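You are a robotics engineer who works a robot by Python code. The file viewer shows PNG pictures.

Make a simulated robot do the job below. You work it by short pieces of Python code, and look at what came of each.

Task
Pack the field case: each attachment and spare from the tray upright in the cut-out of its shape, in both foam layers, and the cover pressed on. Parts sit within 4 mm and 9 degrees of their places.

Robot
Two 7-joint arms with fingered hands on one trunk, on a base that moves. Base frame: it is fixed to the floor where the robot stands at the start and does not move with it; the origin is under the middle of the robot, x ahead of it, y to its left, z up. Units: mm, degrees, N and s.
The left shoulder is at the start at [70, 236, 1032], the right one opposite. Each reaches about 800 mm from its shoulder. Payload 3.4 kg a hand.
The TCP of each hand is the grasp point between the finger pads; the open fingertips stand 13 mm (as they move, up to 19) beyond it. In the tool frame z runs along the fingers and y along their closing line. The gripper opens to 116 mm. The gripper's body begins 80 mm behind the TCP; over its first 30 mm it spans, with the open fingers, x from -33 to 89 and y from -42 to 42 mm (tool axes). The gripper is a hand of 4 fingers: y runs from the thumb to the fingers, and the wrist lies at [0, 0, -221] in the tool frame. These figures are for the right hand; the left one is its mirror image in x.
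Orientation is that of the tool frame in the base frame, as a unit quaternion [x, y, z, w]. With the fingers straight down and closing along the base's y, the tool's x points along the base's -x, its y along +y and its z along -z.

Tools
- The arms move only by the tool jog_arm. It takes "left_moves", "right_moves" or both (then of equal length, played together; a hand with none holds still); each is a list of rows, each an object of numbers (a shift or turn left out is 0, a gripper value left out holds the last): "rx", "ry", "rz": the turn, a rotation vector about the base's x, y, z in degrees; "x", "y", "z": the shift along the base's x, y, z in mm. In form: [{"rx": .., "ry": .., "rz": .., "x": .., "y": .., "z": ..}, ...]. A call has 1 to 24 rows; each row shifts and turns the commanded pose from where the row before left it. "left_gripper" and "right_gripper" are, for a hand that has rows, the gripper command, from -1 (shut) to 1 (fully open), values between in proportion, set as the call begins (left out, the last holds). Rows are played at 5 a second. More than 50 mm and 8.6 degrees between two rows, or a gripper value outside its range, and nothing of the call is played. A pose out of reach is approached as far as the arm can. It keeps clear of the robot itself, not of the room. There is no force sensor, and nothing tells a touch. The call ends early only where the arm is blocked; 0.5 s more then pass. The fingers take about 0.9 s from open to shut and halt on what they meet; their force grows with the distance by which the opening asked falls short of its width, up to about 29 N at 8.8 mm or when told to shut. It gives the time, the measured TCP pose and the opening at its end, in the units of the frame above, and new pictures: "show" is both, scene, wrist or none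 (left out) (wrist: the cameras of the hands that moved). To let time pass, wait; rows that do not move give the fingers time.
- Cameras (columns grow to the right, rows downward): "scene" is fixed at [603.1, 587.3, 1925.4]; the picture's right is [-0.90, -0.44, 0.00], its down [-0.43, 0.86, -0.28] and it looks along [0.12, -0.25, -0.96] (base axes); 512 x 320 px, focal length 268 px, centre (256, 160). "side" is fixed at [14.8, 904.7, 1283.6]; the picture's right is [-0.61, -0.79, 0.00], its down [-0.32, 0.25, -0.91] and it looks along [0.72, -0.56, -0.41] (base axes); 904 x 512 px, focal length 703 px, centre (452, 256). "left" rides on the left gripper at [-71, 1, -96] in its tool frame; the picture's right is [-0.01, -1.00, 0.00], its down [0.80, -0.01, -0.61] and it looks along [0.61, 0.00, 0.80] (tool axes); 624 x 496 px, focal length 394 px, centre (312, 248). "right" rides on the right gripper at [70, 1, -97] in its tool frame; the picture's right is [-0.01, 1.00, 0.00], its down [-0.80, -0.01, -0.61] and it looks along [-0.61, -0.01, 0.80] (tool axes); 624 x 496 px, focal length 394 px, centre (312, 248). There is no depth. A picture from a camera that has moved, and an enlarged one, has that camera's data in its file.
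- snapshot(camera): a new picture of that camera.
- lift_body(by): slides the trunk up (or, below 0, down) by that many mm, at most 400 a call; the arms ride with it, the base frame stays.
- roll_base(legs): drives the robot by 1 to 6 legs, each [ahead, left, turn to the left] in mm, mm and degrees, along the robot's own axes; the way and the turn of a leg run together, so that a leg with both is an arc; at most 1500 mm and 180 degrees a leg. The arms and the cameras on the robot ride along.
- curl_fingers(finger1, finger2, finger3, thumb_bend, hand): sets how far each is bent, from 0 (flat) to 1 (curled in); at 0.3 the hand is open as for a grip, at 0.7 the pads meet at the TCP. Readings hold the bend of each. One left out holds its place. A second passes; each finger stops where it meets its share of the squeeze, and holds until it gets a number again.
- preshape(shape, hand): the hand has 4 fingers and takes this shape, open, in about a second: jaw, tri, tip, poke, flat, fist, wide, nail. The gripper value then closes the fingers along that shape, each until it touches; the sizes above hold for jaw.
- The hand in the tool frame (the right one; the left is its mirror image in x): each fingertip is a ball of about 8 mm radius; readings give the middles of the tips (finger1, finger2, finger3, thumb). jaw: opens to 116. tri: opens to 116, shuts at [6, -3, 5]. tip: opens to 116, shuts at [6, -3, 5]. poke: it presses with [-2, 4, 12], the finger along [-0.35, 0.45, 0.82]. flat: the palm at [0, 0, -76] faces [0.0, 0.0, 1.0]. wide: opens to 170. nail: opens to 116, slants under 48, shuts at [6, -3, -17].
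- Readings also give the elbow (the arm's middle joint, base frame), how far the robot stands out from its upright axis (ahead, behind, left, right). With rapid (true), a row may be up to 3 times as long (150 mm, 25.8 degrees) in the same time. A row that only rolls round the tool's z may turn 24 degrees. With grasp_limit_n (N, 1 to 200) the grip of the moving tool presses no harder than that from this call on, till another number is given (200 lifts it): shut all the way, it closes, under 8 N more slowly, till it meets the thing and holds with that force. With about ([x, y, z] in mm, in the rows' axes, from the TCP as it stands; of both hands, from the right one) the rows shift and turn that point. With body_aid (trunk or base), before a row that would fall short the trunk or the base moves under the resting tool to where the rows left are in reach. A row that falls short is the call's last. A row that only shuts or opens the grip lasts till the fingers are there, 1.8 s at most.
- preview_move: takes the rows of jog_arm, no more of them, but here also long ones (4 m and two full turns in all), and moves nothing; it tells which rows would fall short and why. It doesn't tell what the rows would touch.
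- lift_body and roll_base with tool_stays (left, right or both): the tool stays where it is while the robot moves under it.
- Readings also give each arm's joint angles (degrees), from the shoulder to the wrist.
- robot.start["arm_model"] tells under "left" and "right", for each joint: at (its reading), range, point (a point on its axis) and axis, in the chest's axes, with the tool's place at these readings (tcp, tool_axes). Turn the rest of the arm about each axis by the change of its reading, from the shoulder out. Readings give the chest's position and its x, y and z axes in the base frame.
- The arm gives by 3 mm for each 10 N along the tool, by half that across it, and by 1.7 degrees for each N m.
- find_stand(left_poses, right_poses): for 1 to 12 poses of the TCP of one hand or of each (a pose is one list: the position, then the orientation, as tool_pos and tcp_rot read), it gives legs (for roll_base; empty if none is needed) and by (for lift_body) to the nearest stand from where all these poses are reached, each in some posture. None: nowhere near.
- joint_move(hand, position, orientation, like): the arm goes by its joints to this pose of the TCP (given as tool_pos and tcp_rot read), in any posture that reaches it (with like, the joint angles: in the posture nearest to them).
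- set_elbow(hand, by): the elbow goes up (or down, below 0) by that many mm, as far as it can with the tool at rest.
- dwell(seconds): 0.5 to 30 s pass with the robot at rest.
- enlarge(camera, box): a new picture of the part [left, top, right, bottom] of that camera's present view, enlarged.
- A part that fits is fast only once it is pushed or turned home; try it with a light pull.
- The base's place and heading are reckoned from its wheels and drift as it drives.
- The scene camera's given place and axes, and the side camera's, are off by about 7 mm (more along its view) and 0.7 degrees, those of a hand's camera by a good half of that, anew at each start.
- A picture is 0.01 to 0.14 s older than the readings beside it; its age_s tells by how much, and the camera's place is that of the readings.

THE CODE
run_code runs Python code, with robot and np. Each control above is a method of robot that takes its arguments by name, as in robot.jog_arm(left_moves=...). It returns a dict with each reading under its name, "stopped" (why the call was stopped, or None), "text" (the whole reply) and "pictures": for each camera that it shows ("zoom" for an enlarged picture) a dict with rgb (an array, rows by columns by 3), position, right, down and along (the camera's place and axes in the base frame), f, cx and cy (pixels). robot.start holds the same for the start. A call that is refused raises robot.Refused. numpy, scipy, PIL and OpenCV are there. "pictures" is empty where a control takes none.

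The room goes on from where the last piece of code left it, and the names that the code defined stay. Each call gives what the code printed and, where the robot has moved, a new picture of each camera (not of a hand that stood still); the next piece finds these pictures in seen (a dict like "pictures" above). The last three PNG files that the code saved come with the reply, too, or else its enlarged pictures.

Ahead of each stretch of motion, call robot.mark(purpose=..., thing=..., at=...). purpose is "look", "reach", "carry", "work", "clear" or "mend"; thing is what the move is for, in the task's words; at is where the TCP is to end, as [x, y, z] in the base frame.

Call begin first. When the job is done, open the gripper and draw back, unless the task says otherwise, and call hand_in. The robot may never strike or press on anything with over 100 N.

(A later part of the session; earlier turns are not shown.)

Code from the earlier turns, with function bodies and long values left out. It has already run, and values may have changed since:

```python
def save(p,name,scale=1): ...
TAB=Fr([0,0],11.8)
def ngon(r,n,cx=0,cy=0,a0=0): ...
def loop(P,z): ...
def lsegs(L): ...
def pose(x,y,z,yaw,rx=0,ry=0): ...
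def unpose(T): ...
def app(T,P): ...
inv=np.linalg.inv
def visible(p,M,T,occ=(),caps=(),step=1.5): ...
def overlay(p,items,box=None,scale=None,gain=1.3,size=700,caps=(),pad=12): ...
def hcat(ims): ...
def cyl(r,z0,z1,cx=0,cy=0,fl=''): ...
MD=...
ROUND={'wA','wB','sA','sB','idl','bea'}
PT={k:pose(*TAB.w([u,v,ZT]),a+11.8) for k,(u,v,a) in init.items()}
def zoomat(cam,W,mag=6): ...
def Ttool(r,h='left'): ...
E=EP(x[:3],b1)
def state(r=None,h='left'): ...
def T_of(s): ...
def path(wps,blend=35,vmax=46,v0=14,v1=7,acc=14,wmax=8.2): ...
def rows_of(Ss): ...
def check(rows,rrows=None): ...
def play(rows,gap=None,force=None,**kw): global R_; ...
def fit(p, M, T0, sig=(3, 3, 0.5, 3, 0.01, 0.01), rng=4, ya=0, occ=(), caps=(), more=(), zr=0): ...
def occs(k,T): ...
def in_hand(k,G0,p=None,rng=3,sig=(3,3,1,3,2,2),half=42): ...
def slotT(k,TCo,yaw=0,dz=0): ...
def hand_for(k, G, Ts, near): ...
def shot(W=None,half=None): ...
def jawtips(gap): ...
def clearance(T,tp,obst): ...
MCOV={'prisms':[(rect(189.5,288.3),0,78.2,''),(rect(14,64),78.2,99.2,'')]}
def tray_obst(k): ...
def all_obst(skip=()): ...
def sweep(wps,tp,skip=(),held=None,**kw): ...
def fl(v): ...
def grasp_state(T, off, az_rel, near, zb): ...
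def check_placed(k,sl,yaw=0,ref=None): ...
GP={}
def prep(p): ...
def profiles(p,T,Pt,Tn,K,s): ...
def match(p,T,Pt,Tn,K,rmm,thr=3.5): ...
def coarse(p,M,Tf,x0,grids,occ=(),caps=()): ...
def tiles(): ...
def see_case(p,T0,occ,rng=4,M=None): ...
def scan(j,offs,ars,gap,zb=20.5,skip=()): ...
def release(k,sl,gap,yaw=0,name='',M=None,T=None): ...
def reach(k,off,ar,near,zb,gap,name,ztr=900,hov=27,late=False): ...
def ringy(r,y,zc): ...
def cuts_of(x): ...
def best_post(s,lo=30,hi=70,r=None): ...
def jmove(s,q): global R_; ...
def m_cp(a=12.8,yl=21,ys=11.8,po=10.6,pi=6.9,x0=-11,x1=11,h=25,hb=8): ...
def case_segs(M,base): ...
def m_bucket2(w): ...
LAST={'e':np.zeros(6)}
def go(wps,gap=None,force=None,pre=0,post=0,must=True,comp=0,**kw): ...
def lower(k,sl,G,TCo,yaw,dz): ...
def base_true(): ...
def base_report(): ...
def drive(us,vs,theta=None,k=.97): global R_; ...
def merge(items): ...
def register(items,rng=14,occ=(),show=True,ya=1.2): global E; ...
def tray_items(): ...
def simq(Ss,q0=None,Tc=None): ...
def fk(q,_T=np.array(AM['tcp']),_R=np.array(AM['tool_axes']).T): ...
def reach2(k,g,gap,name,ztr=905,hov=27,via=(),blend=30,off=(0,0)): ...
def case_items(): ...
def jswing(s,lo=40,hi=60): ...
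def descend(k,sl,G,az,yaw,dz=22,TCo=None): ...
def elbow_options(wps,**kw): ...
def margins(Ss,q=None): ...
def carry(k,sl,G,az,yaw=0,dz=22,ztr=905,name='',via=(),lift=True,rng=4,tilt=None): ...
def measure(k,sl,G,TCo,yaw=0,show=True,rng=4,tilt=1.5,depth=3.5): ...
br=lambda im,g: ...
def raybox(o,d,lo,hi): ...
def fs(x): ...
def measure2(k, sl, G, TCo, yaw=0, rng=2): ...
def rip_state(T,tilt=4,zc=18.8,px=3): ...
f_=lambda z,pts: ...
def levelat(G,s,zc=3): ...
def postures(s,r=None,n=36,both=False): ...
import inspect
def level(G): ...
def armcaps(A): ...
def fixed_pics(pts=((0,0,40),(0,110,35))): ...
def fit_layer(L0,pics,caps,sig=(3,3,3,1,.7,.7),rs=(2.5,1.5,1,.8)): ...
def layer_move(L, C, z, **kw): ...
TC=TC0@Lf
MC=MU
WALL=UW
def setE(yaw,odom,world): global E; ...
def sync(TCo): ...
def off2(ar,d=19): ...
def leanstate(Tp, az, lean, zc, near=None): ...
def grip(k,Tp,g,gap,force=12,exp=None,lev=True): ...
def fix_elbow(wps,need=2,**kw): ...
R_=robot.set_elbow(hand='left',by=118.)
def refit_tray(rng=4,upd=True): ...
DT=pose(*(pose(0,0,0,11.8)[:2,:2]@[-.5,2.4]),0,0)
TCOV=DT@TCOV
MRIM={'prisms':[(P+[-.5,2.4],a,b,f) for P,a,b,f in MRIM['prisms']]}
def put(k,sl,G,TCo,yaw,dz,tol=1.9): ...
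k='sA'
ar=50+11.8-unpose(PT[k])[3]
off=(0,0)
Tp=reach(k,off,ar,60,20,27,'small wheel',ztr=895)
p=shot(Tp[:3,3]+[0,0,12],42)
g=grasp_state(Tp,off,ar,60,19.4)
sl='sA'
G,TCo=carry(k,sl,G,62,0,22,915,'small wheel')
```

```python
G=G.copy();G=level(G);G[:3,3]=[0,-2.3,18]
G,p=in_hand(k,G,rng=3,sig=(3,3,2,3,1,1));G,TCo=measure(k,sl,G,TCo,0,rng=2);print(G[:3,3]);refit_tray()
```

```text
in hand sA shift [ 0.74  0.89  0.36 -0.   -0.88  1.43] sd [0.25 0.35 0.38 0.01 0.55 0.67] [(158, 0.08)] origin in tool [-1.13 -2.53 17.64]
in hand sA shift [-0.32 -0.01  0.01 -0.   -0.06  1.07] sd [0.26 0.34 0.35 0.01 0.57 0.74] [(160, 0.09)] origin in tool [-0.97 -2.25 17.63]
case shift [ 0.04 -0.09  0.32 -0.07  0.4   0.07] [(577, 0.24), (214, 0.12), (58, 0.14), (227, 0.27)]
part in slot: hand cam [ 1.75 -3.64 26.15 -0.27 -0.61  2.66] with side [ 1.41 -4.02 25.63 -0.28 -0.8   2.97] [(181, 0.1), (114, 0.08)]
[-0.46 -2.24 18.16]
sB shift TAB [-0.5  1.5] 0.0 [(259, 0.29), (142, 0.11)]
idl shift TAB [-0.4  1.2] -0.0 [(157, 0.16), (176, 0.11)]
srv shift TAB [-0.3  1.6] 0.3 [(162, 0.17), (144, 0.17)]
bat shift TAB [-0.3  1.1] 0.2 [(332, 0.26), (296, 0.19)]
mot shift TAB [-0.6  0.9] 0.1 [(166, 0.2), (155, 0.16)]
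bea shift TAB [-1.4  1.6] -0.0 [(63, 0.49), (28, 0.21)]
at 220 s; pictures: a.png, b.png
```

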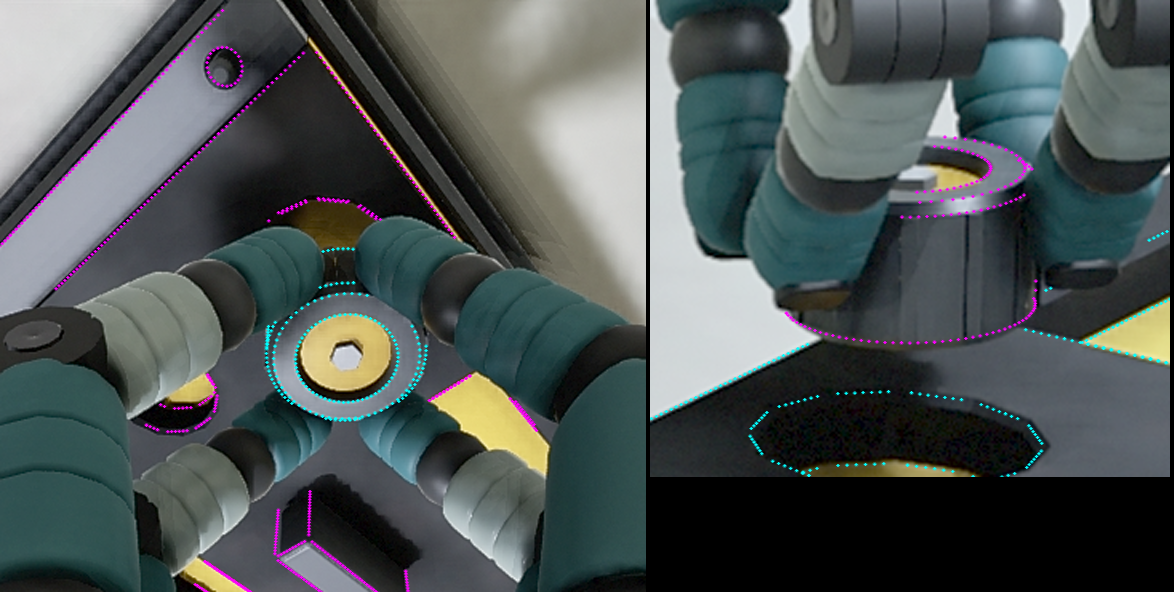

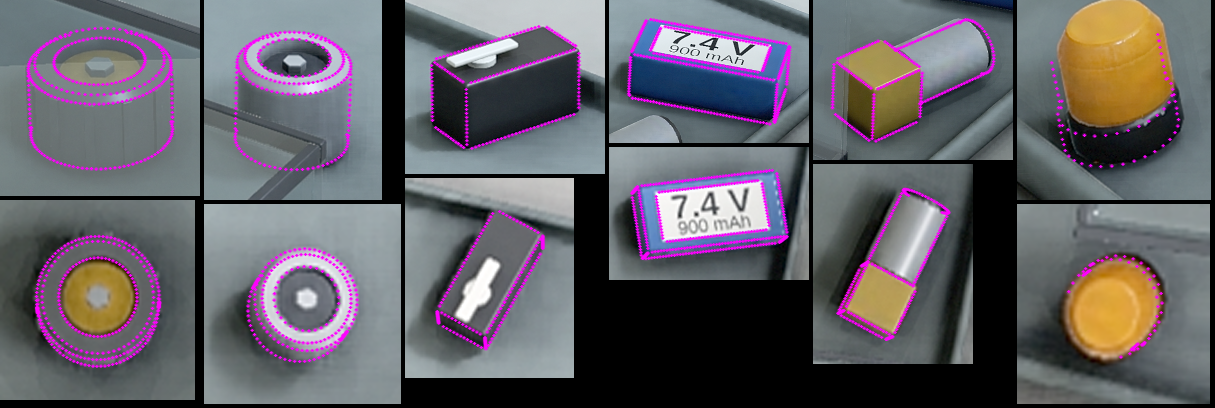

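```python
DT=pose(*(pose(0,0,0,11.8)[:2,:2]@[-.6,1.5]),0,0);TCOV=DT@TCOV
MRIM={'prisms':[(P+[-.6,1.5],a,b+1.5,f) for P,a,b,f in MRIM['prisms']]}
G,TCo=put(k,sl,G,TCo,0,4.6)
```

```text
rows 5 err [-0.7 -0.5 -1.9  0.   0.2  0.2] gap 12.7 q [ 77  60 -84  84 -96  84  43] elbz 1129 chest 1165
in hand sA shift [ 0.18  0.38  0.54 -0.    0.43  0.36] sd [0.29 0.44 0.43 0.01 0.69 0.75] [(144, 0.06)] origin in tool [-0.88 -2.21 17.62]
case shift [ 0.18  0.45 -0.35  0.37  0.2  -0.01] [(341, 0.13), (154, 0.14), (34, 0.09), (53, 0.36)]
part in slot: hand cam [-2.02  0.78  3.61 -0.61 -0.06  3.44] with side [-1.32  1.68  4.68 -0.55  0.87  2.73] [(178, 0.07), (65, 0.17)]
  TCP over the slot floor 21.2
at 222 s; pictures: scene, left, side, a.png
```

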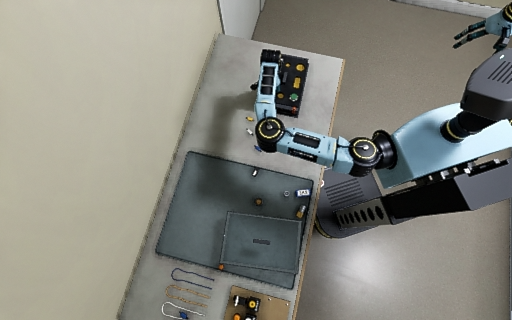

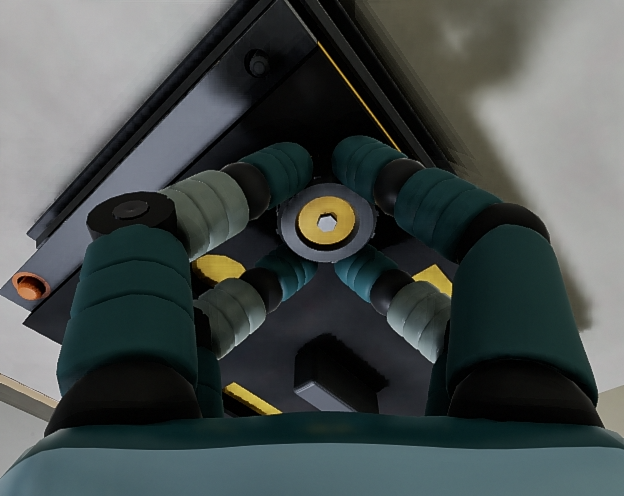

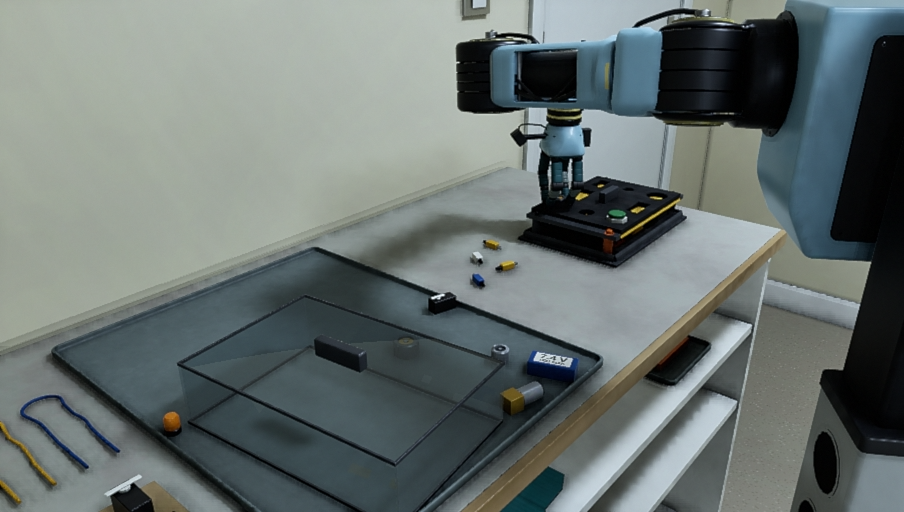

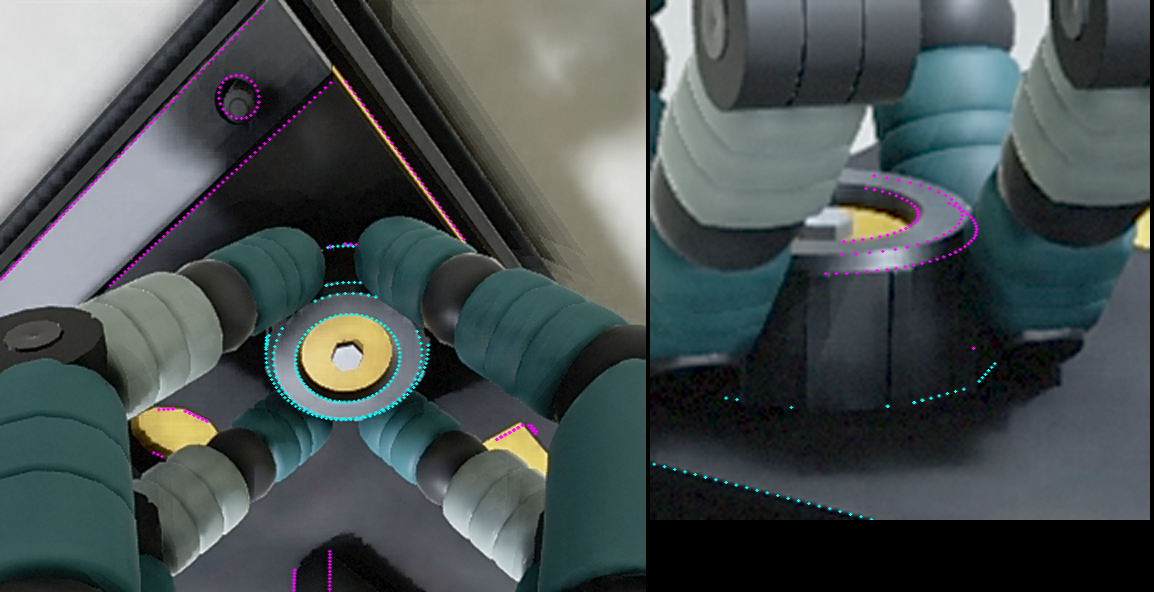

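```python
def see_part(k,rng=4):
    T0=inv(E)@PT[k];p=shot(T0[:3,3]+[0,0,12],42);oc=occs(k,T0)
    T,x,sd,e=fit(p,MD[k],T0,(3,3,.9,.01 if k in ROUND else 3,.01,.01),rng,0 if k in ROUND else 3,oc,p['caps'],zr=1)
    print('part',k,'shift',x[:4],e);save(overlay(p,[(MD[k],T,oc)],caps=p['caps'],box=[0,0,624,496],scale=1.1,gain=1.4),'a.png');return T,p
def reach(k,off,ar,near,zb,gap,name,ztr=900,hov=27,g=None,via=(),up=50,bl=30):
    Tp=inv(E)@PT[k];s0=state();g=grasp_state(Tp,off,ar,near,zb) if g is None else g;h=g+[0,0,hov,0,0,0];g0=R_['left_finger_gap']
    wps=[[*s0[:2],max(ztr,s0[2]+up),*s0[3:]],*via,[*h[:2],max(ztr,h[2]+45),*h[3:]],h];blend=[40]+[120]*len(via)+[bl];sweep(wps,jawtips(max(gap,g0)),blend=blend,skip=('case',));fix_elbow(wps,blend=blend)
    robot.mark(purpose='reach',thing=name,at=fl(g))
    if abs(gap-g0)<2.5: go(wps,blend=blend)
    elif gap>g0: go(wps,gap=gap,blend=blend)
    else:
        Ss=path([s0]+wps,blend=blend);t=check(rows_of(Ss));assert not t,t
        n=len(Ss)-6;play(rows_of(Ss[:n+1]));play(rows_of(Ss[n:]),gap=gap);LAST['e']=state()-Ss[-1];print('  err',LAST['e'],R_['left_finger_gap'],np.round(R_['left_joint angles']))
    Tp,p=see_part(k,5);GP['p']=p;print('  in tool',app(inv(Ttool(R_)),app(Tp,[off[0],off[1],0])),'turn',grasp_state(Tp,off,ar,near,zb)[3]-state()[3]);return Tp
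sync(TCo);release(k,sl,26,0,name='small wheel');case_segs(MC,WALL)
k='sB';ar=90+11.8-unpose(PT[k])[3];off=(0,0)
Tp=reach(k,off,ar,100,20,27,'second small wheel',ztr=900)
save(check_placed('sA','sA'),'b.png')
```

```text
sweep {'layer': -2.4, 'in_sA': 0.2, 'sB': 17.7, 'cover': 20.9}
  margins [ 90.  -7.  40.  13.  68.  25. 118.] end [  79.  152. -107.  123.  -94.   66.   29.]
Traceback (most recent call last):
  File "code129", line 17, in <module>
    Tp=reach(k,off,ar,100,20,27,'second small wheel',ztr=900)
  File "code129", line 7, in reach
    wps=[[*s0[:2],max(ztr,s0[2]+up),*s0[3:]],*via,[*h[:2],max(ztr,h[2]+45),*h[3:]],h];blend=[40]+[120]*len(via)+[bl];sweep(wps,jawtips(max(gap,g0)),blend=blend,skip=('case',));fix_elbow(wps,blend=blend)
                                                                                                                                                                                ~~~~~~~~~^^^^^^^^^^^^^^^^^
  File "code123", line 3, in fix_elbow
    assert mg.min()>need and Q[-1,1]<88,'posture'
           ^^^^^^^^^^^^^^^^^^^^^^^^^^^^
AssertionError: posture
at 223 s; pictures: scene, left, side
```

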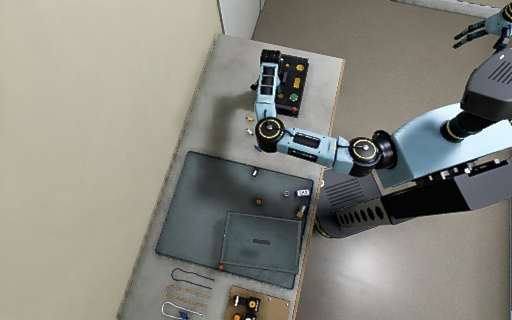

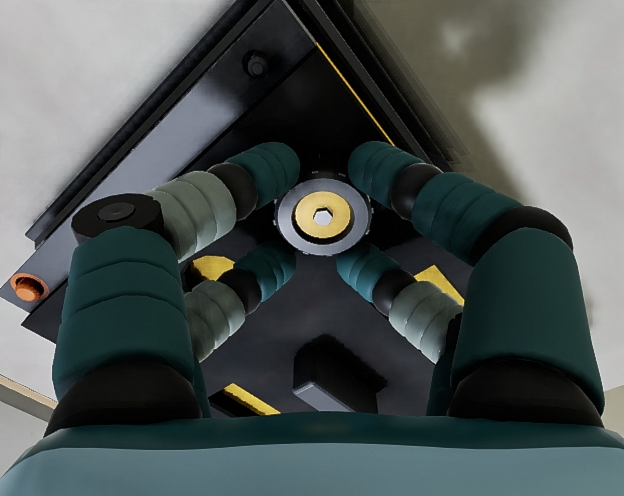

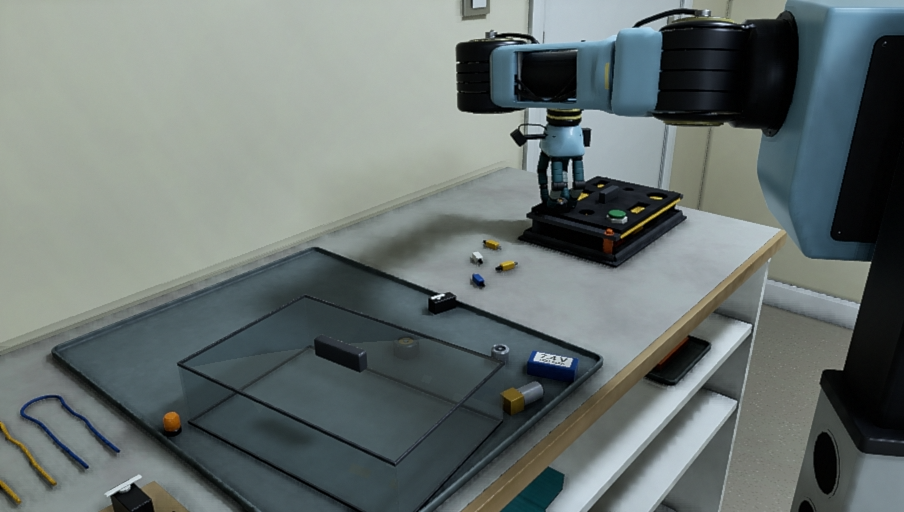

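```python
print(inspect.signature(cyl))
def m_bea(r0=8.7,h0=6.5,r1=8,h1=17.8,r2=5.6,h2=22):
    return {'prisms':[cyl(r0,0,h0),cyl(r1,h0,h1,fl='sTB'),(ngon(r2,24),h1,h2,'h')],'segs':lsegs(loop(ngon(r2,24),h2)),'h':h2}
W=PT['bea'][:3,3]+[0,0,10];ps=prep(zoomat('side',W));pn=prep(zoomat('scene',W));T0=PT['bea']
b=lambda x:[(q,m_bea(*x[2:]),pose(x[0],x[1],0,0)@T0,(),()) for q in(ps,pn)]
# the model changes with x, so match by a coarse scan of one size at a time
def score(x):
    s=0
    for q,M,T,_,_ in b(x):
        Pt,Tn,K=visible(q,M,T,(),(),.6);G_=profiles(q,T,Pt,Tn,K,np.arange(-4,4.01,.5))[:,8];s+=np.sqrt(np.minimum(G_,30)).mean()*(2 if q is ps else 1)
    return s
x=np.array([0,0,8.7,6.5,8,17.8,5.6,22.])
for it in range(4):
    for i in range(8):
        if i==5:continue
        c=[x+np.eye(8)[i]*d for d in np.arange(-1.2,1.21,.15)/(1+it*.5)];x=max(c,key=score)
print(x);MD['bea']=m_bea(*x[2:]);PT['bea']=pose(x[0],x[1],0,0)@T0
im=[overlay(q,[(MD['bea'],PT['bea'],())],size=450,pad=pd,gain=1.5) for q,pd in((ps,90),(pn,30))]
Mr={'prisms':[(P,a,b_,'') for P,a,b_,f in MRIM['prisms']]}
im.append(overlay(ps,[(Mr,pose(0,0,0,11.8),())],box=[200,50,700,450],scale=1.1,gain=1.5));save(hcat(im),'a.png');print(TAB.l(PT['bea'][:3,3]))
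```

```text
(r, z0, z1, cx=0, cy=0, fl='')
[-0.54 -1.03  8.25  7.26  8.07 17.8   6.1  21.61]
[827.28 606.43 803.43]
at 223 s; pictures: a.png
```

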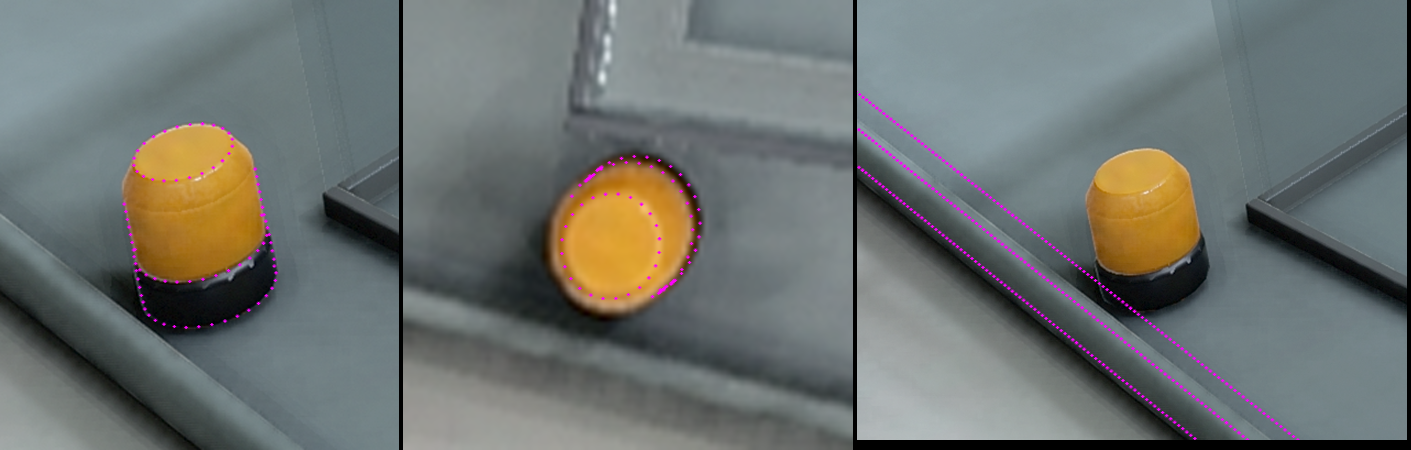

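```python
MD['bea']=m_bea(8.5,7,8.05,17.8,6,21.7);k='bea'
Tb=inv(E)@PT['bea'];g=leanstate(Tb,265+11,6,15);s0=state();dv=pose(0,0,0,11)[:3,1]*4
def tabw(u,v,z): return app(inv(E),TAB.w([u,v,0]))*[1,1,0]+[0,0,z]
h=g+np.r_[dv,0,0,0]+[0,0,27,0,0,0]
wps=[[*s0[:2],918,*s0[3:]],[*tabw(950,300,925),180,0,0],[*h[:2],925,*h[3:]],h];kw=dict(blend=[35,170,28])
sweep(wps,jawtips(26),**kw);Ss=path([s0]+wps,**kw);mg,Q=margins(Ss);print(len(Ss),mg.round(),Q[-1].round(),check(rows_of(Ss)))
print(clearance(E@T_of(g),jawtips(26),tray_obst('bea')))
Gb=inv(T_of(g))@Tb
for az in(100,120,140):
    Ts=slotT('bea',inv(E)@TC,0,22);hs=hand_for('bea',Gb,Ts,az+11)
    w2=[g,[*g[:2],925,*g[3:]],[*tabw(950,300,925),200,0,0],[*hs[:2],925,*hs[3:]],hs,hs-[0,0,18,0,0,0]];S2=path(w2,blend=[28,170,25,1]);m2,Q2=margins(S2,Q[-1]);print(az,hs,m2.round(),Q2[-1].round())
```

```text
sweep {'layer': -2.4, 'in_sA': -0.1, 'case': 4.6, 'bea': 16.2}
33 [75. 13. 34. 33. 68. 25. 29.] [  95.  127. -113.   35.  -81.   73.  141.] 
{'rim': 3.0, 'cover': 10.2, 'sB': 209.7}
100 [ 817.8  -159.34  892.12  111.     -5.6    -2.15] [75. 13. 34. 33. 62. 22. 29.] [  80.   25.  -77.   49. -102.   85.   91.]
120 [ 823.3  -156.04  892.12  131.     -4.53   -3.94] [75. 13. 34. 33. 59. 22. 29.] [  80.   25.  -77.   50. -105.   85.  111.]
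140 [ 827.34 -151.05  892.12  151.     -2.91   -5.25] [75. 13. 34. 33. 57. 21. 25.] [  80.   25.  -77.   49. -107.   86.  131.]
at 223 s; pictures: scene, side
```

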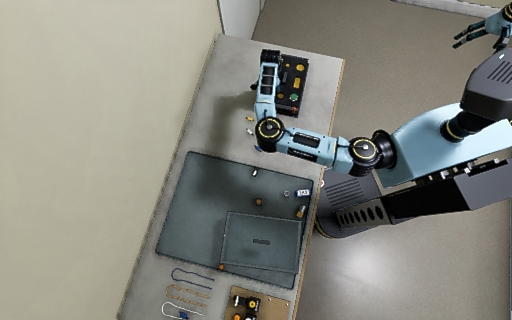

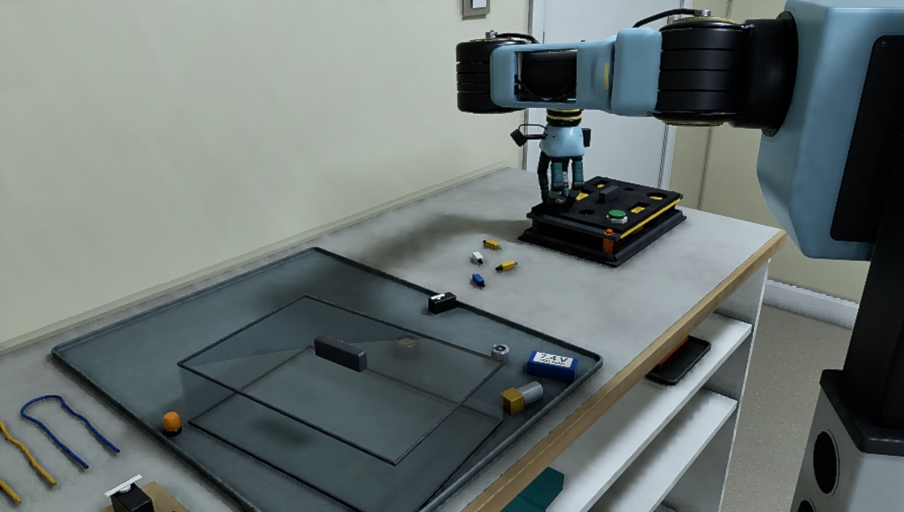

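```python
top=np.r_[h[:2]+[8,2],915,225,h[4:]*.8]
wps=[[*s0[:2],916,s0[3]+8,*s0[4:]],[*tabw(955,300,922),150,0,0],top];kw=dict(blend=[35,170],vmax=49,wmax=8.45,v0=14,v1=12,acc=16)
Ss=path([s0]+wps,**kw);print(len(Ss));sweep(wps,jawtips(26),**kw);print(margins(Ss)[0].round());assert len(Ss)<=25
robot.mark(purpose='reach',thing='beacon',at=fl(g));go(wps,**kw)
Tp,p=see_part('bea',7);save(check_placed('sA','sA'),'b.png')
```

```text
24
  sweep {'layer': -2.4, 'in_sA': -0.1, 'case': 4.6, 'cover': 18.3}
[84. 16. 43. 30. 68. 26. 82.]
  rows 23 err [-1.2  1.4  2.2 -0.   0.1  0.1] gap 26.2 q [  83  125 -105   33  -74   79   88] elbz 1168 chest 1160
part bea shift [-0.84 -3.59  0.1   0.  ] [(78, 0.13)]
placed sA [-1.42  0.92  0.13 -0.   -0.78 -0.38] [(145, 0.1), (156, 0.3)]
at 228 s; pictures: scene, left, side, a.png, b.png
```

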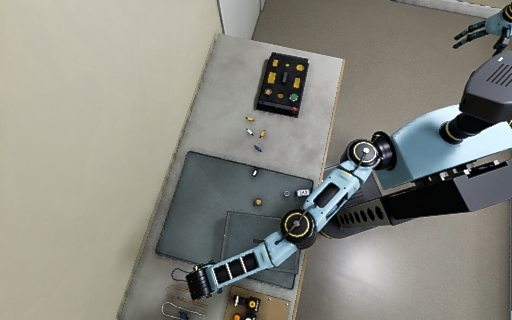

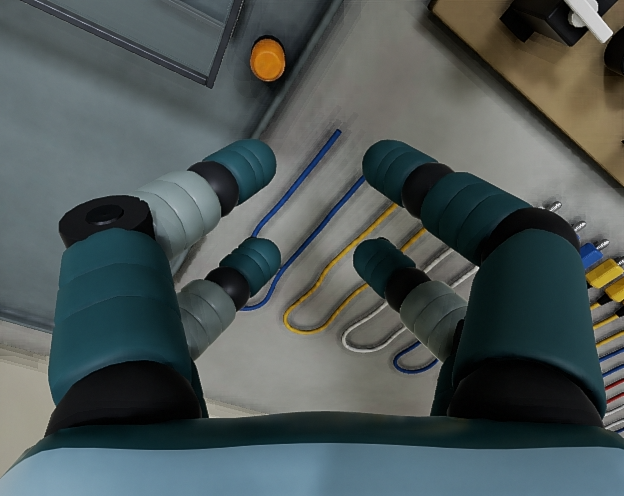

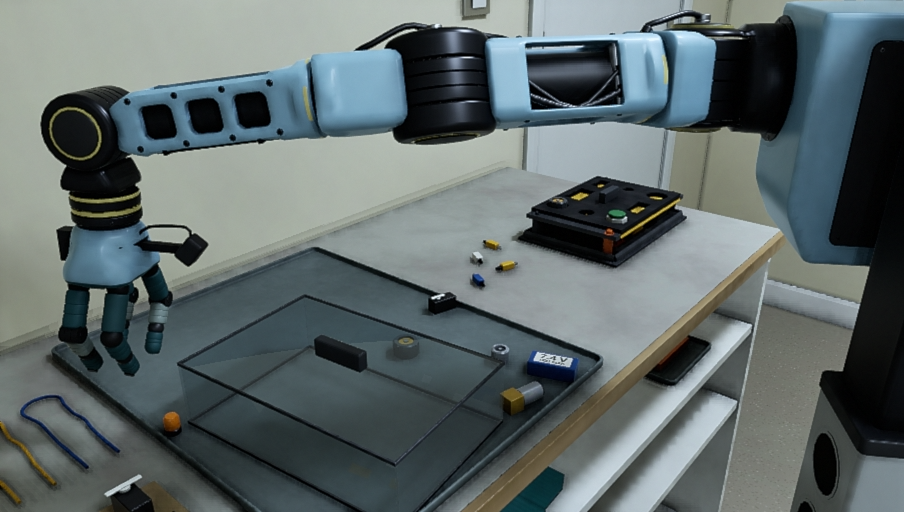

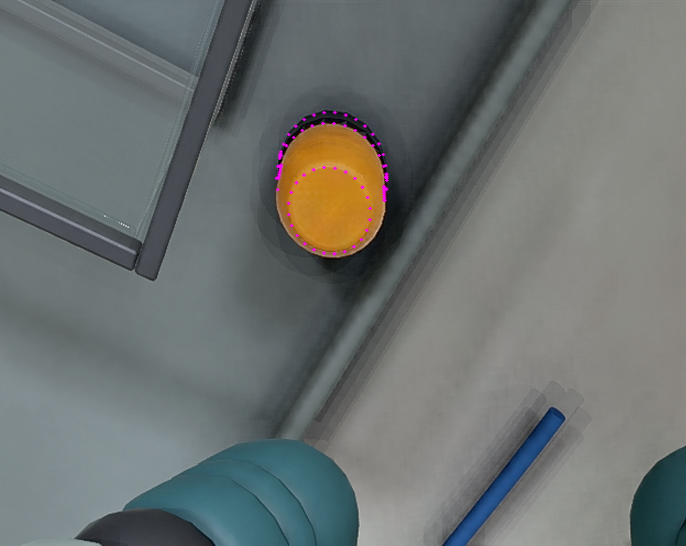

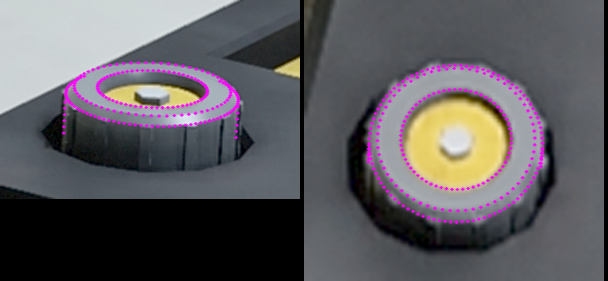

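```python
sh=Tp[:3,3]-(inv(E)@PT['bea'])[:3,3];Eb=E@pose(*-sh,0)
p=shot();Tcv=inv(Eb)@TCOV
save(overlay(p,[(MCOV,Tcv,()),(MRIM,inv(Eb)@pose(0,0,0,11.8),()),(MD['bea'],Tp,())],caps=p['caps'],box=[0,0,400,260],scale=3,gain=1.4),'a.png')
g=leanstate(Tp,265+11,6,15);h=g+[0,0,25,0,0,0];s0=state()
E0=E;E=Eb;wps=[[*(h[:2]+dv[:2]*.6),897,*h[3:]],h];sweep(wps,jawtips(26),blend=12);print(margins(path([s0]+wps,blend=12))[0].round());E=E0;print(s0,h)
```

```text
sweep {'cover': 13.0, 'bea': 14.6, 'rim': 25.6, 'sB': 220.9}
[81. 17. 31. 31. 90. 36. 28.]
[698.3  791.2  917.2  224.97   4.83   0.63] [691.4  780.28 851.14 276.     5.97   0.63]
at 228 s; pictures: a.png
```

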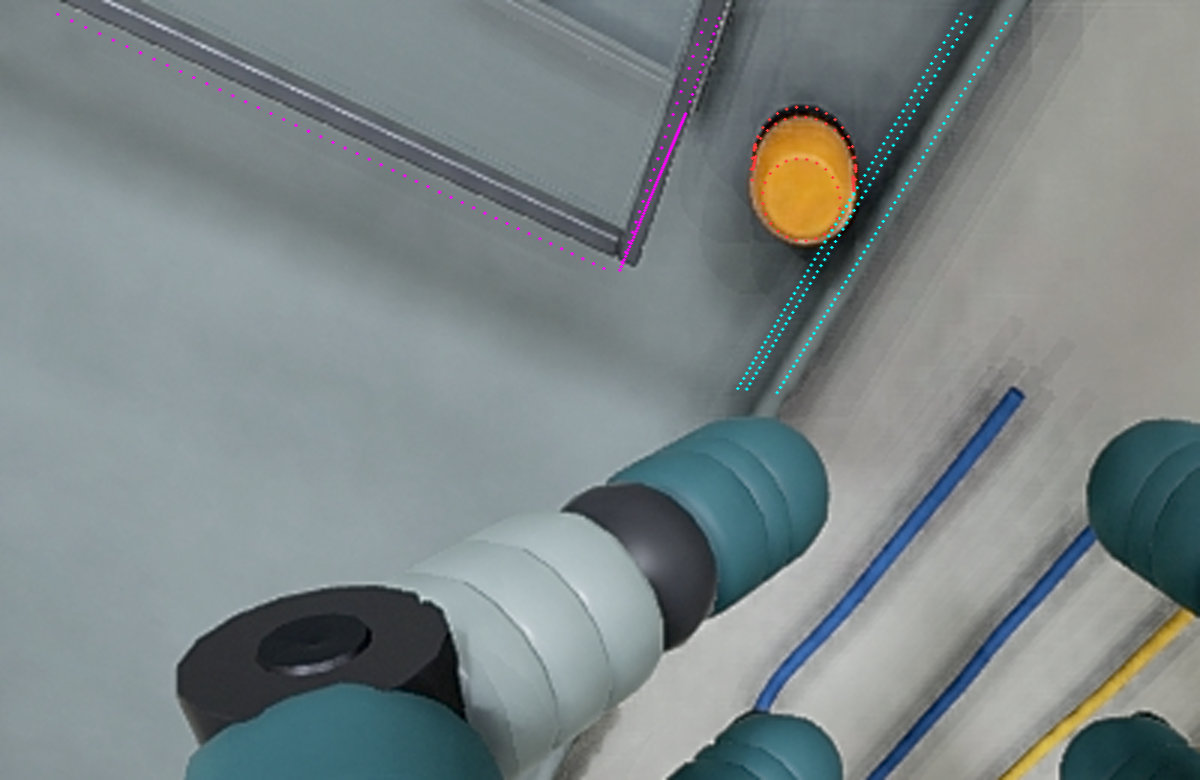

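```python
go(wps,blend=12,v0=16,v1=6,vmax=40,wmax=8.4);E=Eb
Tp,p=see_part('bea',4);g=leanstate(Tp,265+11,6,15);print('to go',g-state());print(clearance(E@T_of(g),jawtips(26),tray_obst('bea')))
z=zoomat('side',PT['bea'][:3,3]+[0,0,70]);save(z['rgb'],'b.png')
```

```text
rows 10 err [ 0.7 -0.6 -1.3  0.3  0.2  0.3] gap 26.2 q [  87  129 -118   43  -72   68  145] elbz 1154 chest 1160
part bea shift [ 1.17  0.54 -0.33 -0.  ] [(72, 0.19)]
to go [  0.47   1.11 -23.99  -0.33  -0.23  -0.28]
{'rim': 2.6, 'cover': 10.4, 'sB': 210.2}
at 231 s; pictures: scene, left, side, a.png, b.png
```

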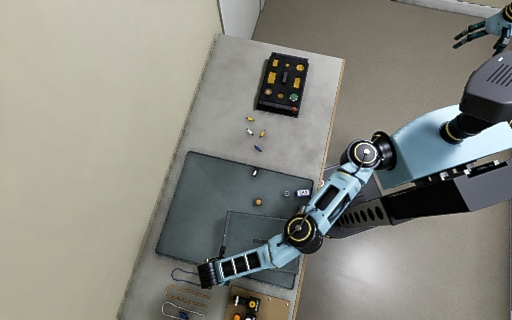

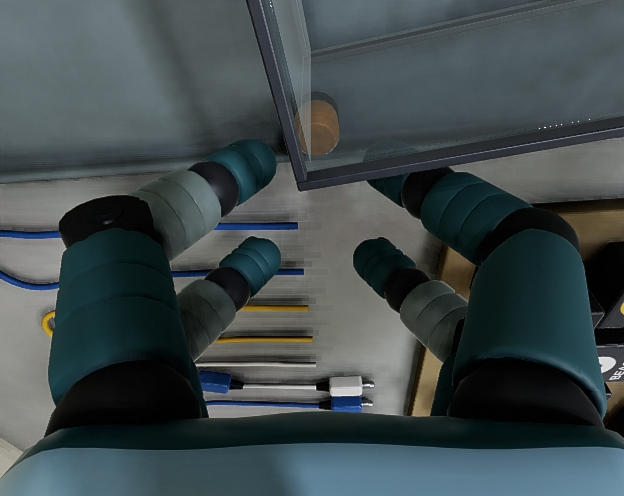

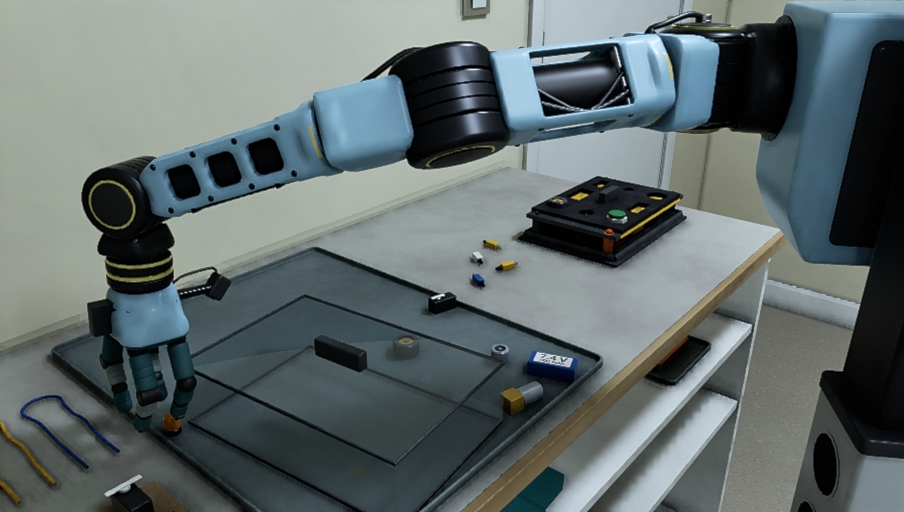

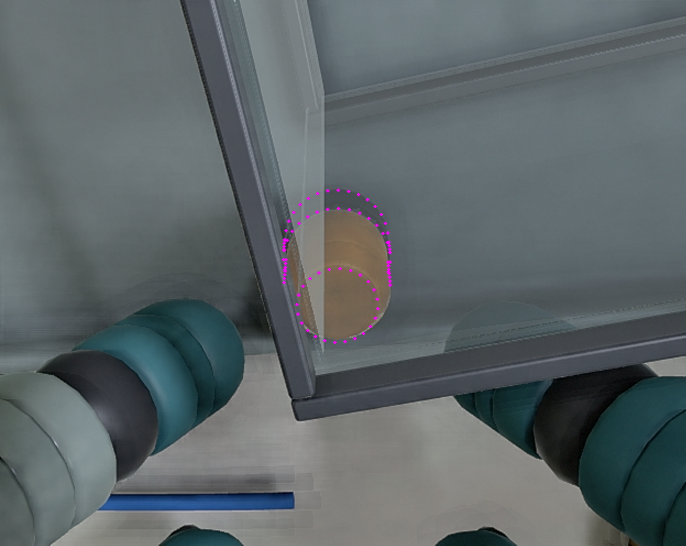

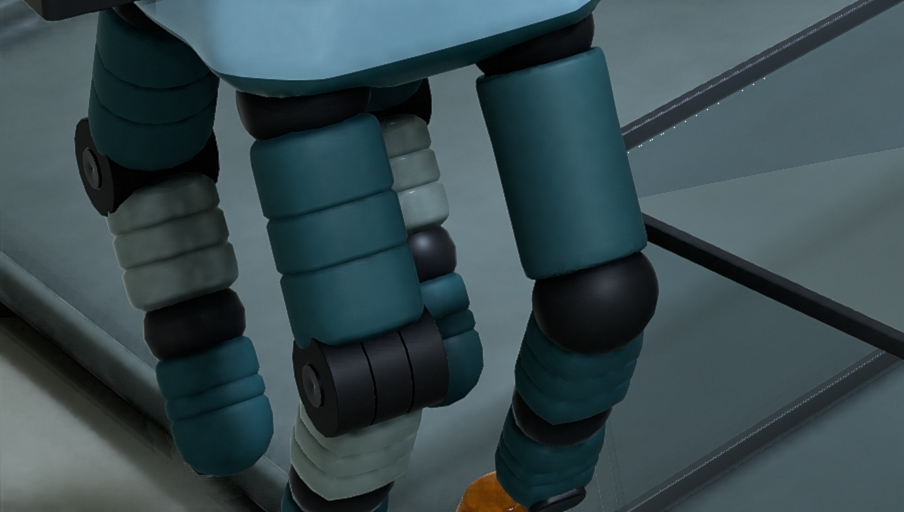

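```python
g=leanstate(Tp,265+11,6,15.2);go([g],v0=7,acc=3,v1=4,vmax=9,comp=.3)
Gb,p=in_hand('bea',inv(Ttool(R_))@Tp,sig=(3,3,.9,3,.3,.3));c=app(Gb,[0,0,15]);print('axis at grip height in tool',c)
save(overlay(p,[(MD[k],Ttool(R_)@Gb,())],caps=p['caps'],box=[0,0,624,496],scale=1,gain=1.4),'a.png')
assert abs(c[0]+19)<2.2 and abs(c[1])<3
r=play([{'z':0}],gap=6,force=10);print(r['left_finger_gap'],r['left_fingertips'])
Gb,p=in_hand('bea',Gb,sig=(3,3,.9,3,1,1));print(app(Gb,[0,0,15]),unpose(Ttool(R_)@Gb))
save(hcat([overlay(p,[(MD[k],Ttool(R_)@Gb,())],caps=p['caps'],box=[0,0,624,496],scale=1,gain=1.4),zoomat('side',PT['bea'][:3,3]+[0,0,20])['rgb']]),'b.png')
```

```text
rows 4 err [ 1.2 -0.2  0.7 -0.1 -0.1 -0.4] gap 26.2 q [  95  126 -124   37  -72   66  142] elbz 1139 chest 1168
in hand bea shift [ 0.22  0.25 -0.22  0.    0.   -0.02] sd [0.14 0.38 0.7  0.01 0.3  0.29] [(52, 0.16)] origin in tool [-19.87  -1.26  20.12]
axis at grip height in tool [-18.32  -1.16   5.2 ]
11.4 [[-19.5, 14.4, 5.0], [19.3, 7.6, 1.2], [18.9, -4.3, 0.9], [-19.1, -12.6, 3.2]]
in hand bea shift [ 1.65  0.61 -0.08 -0.    0.03  0.34] sd [0.25 0.41 0.75 0.01 0.8  0.76] [(34, 0.15)] origin in tool [-19.44   0.45  20.26]
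[-17.92   0.63   5.34] [696.47 763.2  804.65  10.9    0.09   0.3 ]
at 234 s; pictures: scene, left, side, a.png, b.png
```

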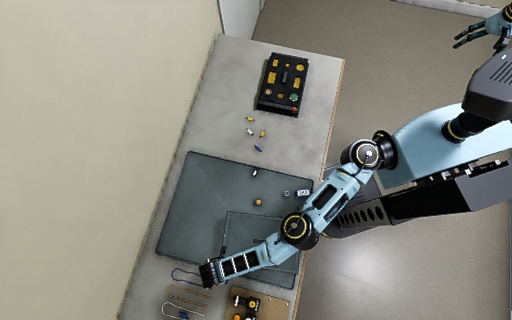

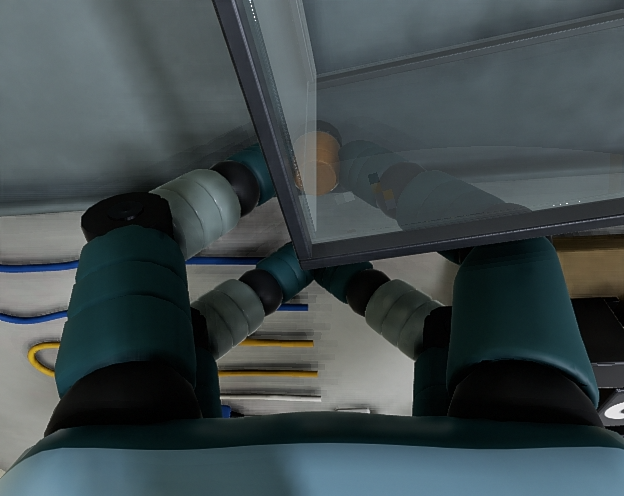

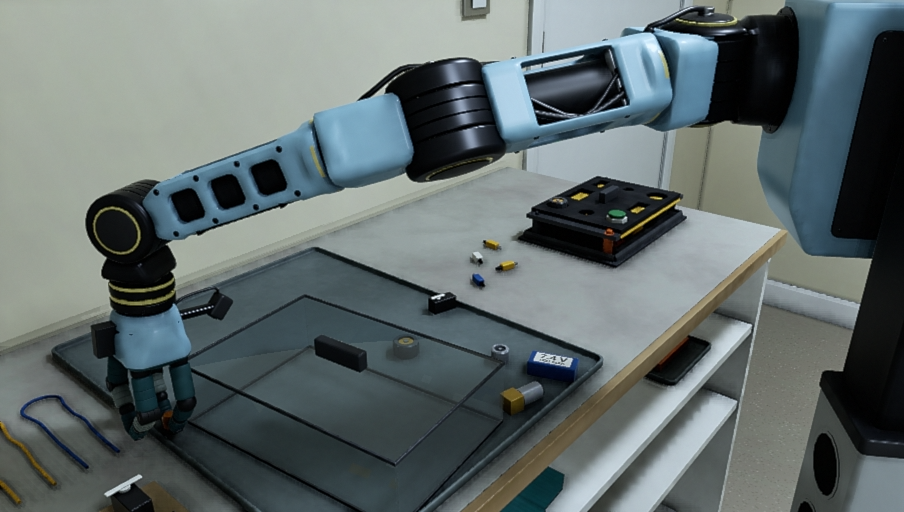

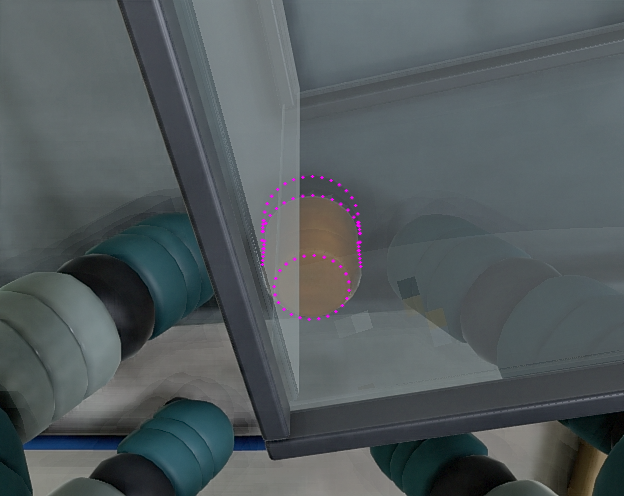

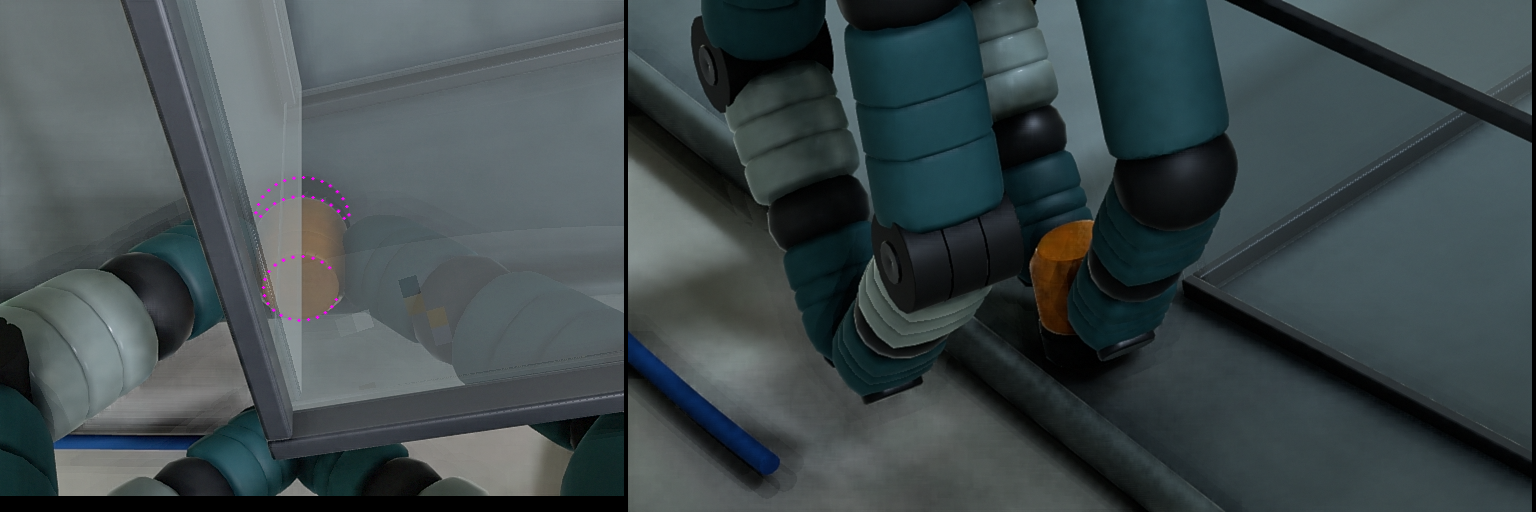

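```python
G=levelat(Gb,state(),12);sl='bea';PT.pop('bea');s0=state()
TCo=inv(E0)@TC;hs=hand_for('bea',G,slotT(sl,TCo,0,22),151)
wps=[[*(s0[:2]+dv[:2]*.5),925,*s0[3:]],[*tabw(955,320,925),228,2,-2],[*hs[:2],922,*hs[3:]],hs];kw=dict(blend=[22,170,25],vmax=49,wmax=8.45,v0=12,v1=8,acc=16)
Ss=path([s0]+wps,**kw);print(len(Ss));o=sweep(wps,R_['left_fingertips'],held=(MD[k],G),**kw);fix_elbow(wps,**kw);E=E0
if len(Ss)>25:
    print('split');
else:
    robot.mark(purpose='carry',thing='beacon',at=fl(hs-[0,0,19,0,0,0]));go(wps,**kw);G,TCo=measure(k,sl,G,TCo,0,rng=4,tilt=2)
```

```text
27
  sweep {'rim': 0.8, 'cover': 9.4, 'layer': 12.1, 'case': 19.1}
  margins [75. 14. 23. 35. 55. 23. 12.] end [  78.   23.  -74.   46. -109.   85.  130.]
split
at 234 s; pictures: none, as the robot has not moved
```

```python
hs=hand_for('bea',G,slotT(sl,TCo,0,22),160)
wps=[[*(s0[:2]+dv[:2]*.5),922,s0[3]-3,*s0[4:]],[*tabw(935,320,922),222,2,-3],[*hs[:2],918,*hs[3:]],hs];kw=dict(blend=[24,190,25],vmax=49.5,wmax=8.45,v0=16,v1=10,acc=18)
Ss=path([s0]+wps,**kw);print(len(Ss));E=Eb;o=sweep(wps,R_['left_fingertips'],held=(MD[k],G),**kw);E=E0;fix_elbow(wps,**kw);assert len(Ss)<=25 and o.get('cover',99)>7
robot.mark(purpose='carry',thing='beacon',at=fl(hs-[0,0,19,0,0,0]));go(wps,**kw);G,TCo=measure(k,sl,G,TCo,0,rng=4,tilt=2)
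```

```text
26
  sweep {'rim': 0.9, 'cover': 8.8, 'layer': 12.1, 'case': 19.1}
  margins [75. 13. 23. 35. 54. 23.  8.] end [  78.   23.  -74.   46. -110.   86.  139.]
Traceback (most recent call last):
  File "code137", line 3, in <module>
    Ss=path([s0]+wps,**kw);print(len(Ss));E=Eb;o=sweep(wps,R_['left_fingertips'],held=(MD[k],G),**kw);E=E0;fix_elbow(wps,**kw);assert len(Ss)<=25 and o.get('cover',99)>7
                                                                                                                                      ^^^^^^^^^^^^^^^^^^^^^^^^^^^^^^^^^^^
AssertionError
at 234 s; pictures: none, as the robot has not moved
```

```python
hs=hand_for('bea',G,slotT(sl,TCo,0,25),150)
wps=[[*(s0[:2]+dv[:2]*.5),920,s0[3]-4,*s0[4:]],[*tabw(925,320,920),212,2,-3],[*hs[:2],916,*hs[3:]],hs];kw=dict(blend=[24,200,25],vmax=49.7,wmax=8.5,v0=18,v1=10,acc=21)
Ss=path([s0]+wps,**kw);print(len(Ss));E=Eb;o=sweep(wps,R_['left_fingertips'],held=(MD[k],G),**kw);E=E0;fix_elbow(wps,**kw);assert len(Ss)<=25 and o.get('cover',99)>7
robot.mark(purpose='carry',thing='beacon',at=fl(hs-[0,0,22,0,0,0]));go(wps,**kw);G,TCo=measure(k,sl,G,TCo,0,rng=4,tilt=2)
```

```text
26
  sweep {'rim': 0.9, 'cover': 5.8, 'layer': 14.6, 'case': 22.1}
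  margins [75. 12. 23. 35. 56. 25. 18.] end [  78.   23.  -75.   46. -108.   85.  129.]
Traceback (most recent call last):
  File "code138", line 3, in <module>
    Ss=path([s0]+wps,**kw);print(len(Ss));E=Eb;o=sweep(wps,R_['left_fingertips'],held=(MD[k],G),**kw);E=E0;fix_elbow(wps,**kw);assert len(Ss)<=25 and o.get('cover',99)>7
                                                                                                                                      ^^^^^^^^^^^^^^^^^^^^^^^^^^^^^^^^^^^
AssertionError
at 234 s; pictures: none, as the robot has not moved
```

```python
hs=hand_for('bea',G,slotT(sl,TCo,0,22),145)
robot.mark(purpose='carry',thing='beacon',at=fl(hs-[0,0,19,0,0,0]))
w1=[[*(s0[:2]+dv[:2]*.5),885,*s0[3:]],[*(s0[:2]+dv[:2]*.5+[14,3]),920,s0[3]-14,*s0[4:]]];E=Eb;o=sweep(w1,R_['left_fingertips'],held=(MD[k],G),blend=15);E=E0;assert o['cover']>7
go(w1,blend=15,v0=12,v1=22,vmax=32)
G,p=in_hand(k,G,sig=(2,2,1,3,3,3));print(unpose(Ttool(R_)@G),R_['left_finger_gap'])
wps=[[*tabw(945,320,922),210,2,-3],[*hs[:2],918,*hs[3:]],hs];kw=dict(blend=[190,25],vmax=48,wmax=8.4,v0=22,v1=8,acc=14)
print(len(path([state()]+wps,**kw)));E=Eb;o=sweep(wps,R_['left_fingertips'],held=(MD[k],G),**kw);E=E0;fix_elbow(wps,**kw);assert min(o.values())>7
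go(wps,**kw);G,TCo=measure(k,sl,G,TCo,0,rng=4,tilt=2)
```

```text
sweep {'rim': 0.7, 'cover': 9.4, 'sB': 210.3, 'mot': 299.9}
  rows 5 err [-0.  -0.1 -0.9  0.  -0.2  0.3] gap 10.7 q [  79  126 -108   38  -69   75  128] elbz 1188 chest 1168
in hand bea shift [-0.1  -0.1   0.22 -0.    0.76  0.69] sd [0.16 0.38 0.78 0.01 0.77 0.66] [(48, 0.1)] origin in tool [-19.55   0.42  20.04]
[705.18 767.88 897.25  -2.95   0.57   2.5 ] 10.7
25
  sweep {'layer': 12.2, 'cover': 16.8, 'case': 19.2, 'in_sA': 27.9}
  margins [91. 16. 39. 36. 56. 24. 23.] end [  78.   23.  -74.   46. -108.   85.  124.]
  rows 24 err [-2.2 -1.  -0.7 -0.1 -0.2 -0.1] gap 10.6 q [  77   24  -74   48 -109   85  125] elbz 1117 chest 1169
in hand bea shift [ 0.32 -0.25 -0.19  0.    0.23  0.97] sd [0.34 0.3  0.8  0.01 0.81 0.84] [(46, 0.15)] origin in tool [-19.17   0.44  20.27]
case shift [-2.37 -0.31 -0.94  0.01 -0.42  0.28] [(453, 0.14), (170, 0.08), (170, 0.16), (72, 0.09)]
part in slot: hand cam [   0.16   -1.1    22.22 -131.93   -0.06    0.83] with side [  -0.35   -0.73   23.46 -131.93    0.37    0.83] [(48, 0.17), (59, 0.17)]
at 241 s; pictures: scene, left, side, a.png
```

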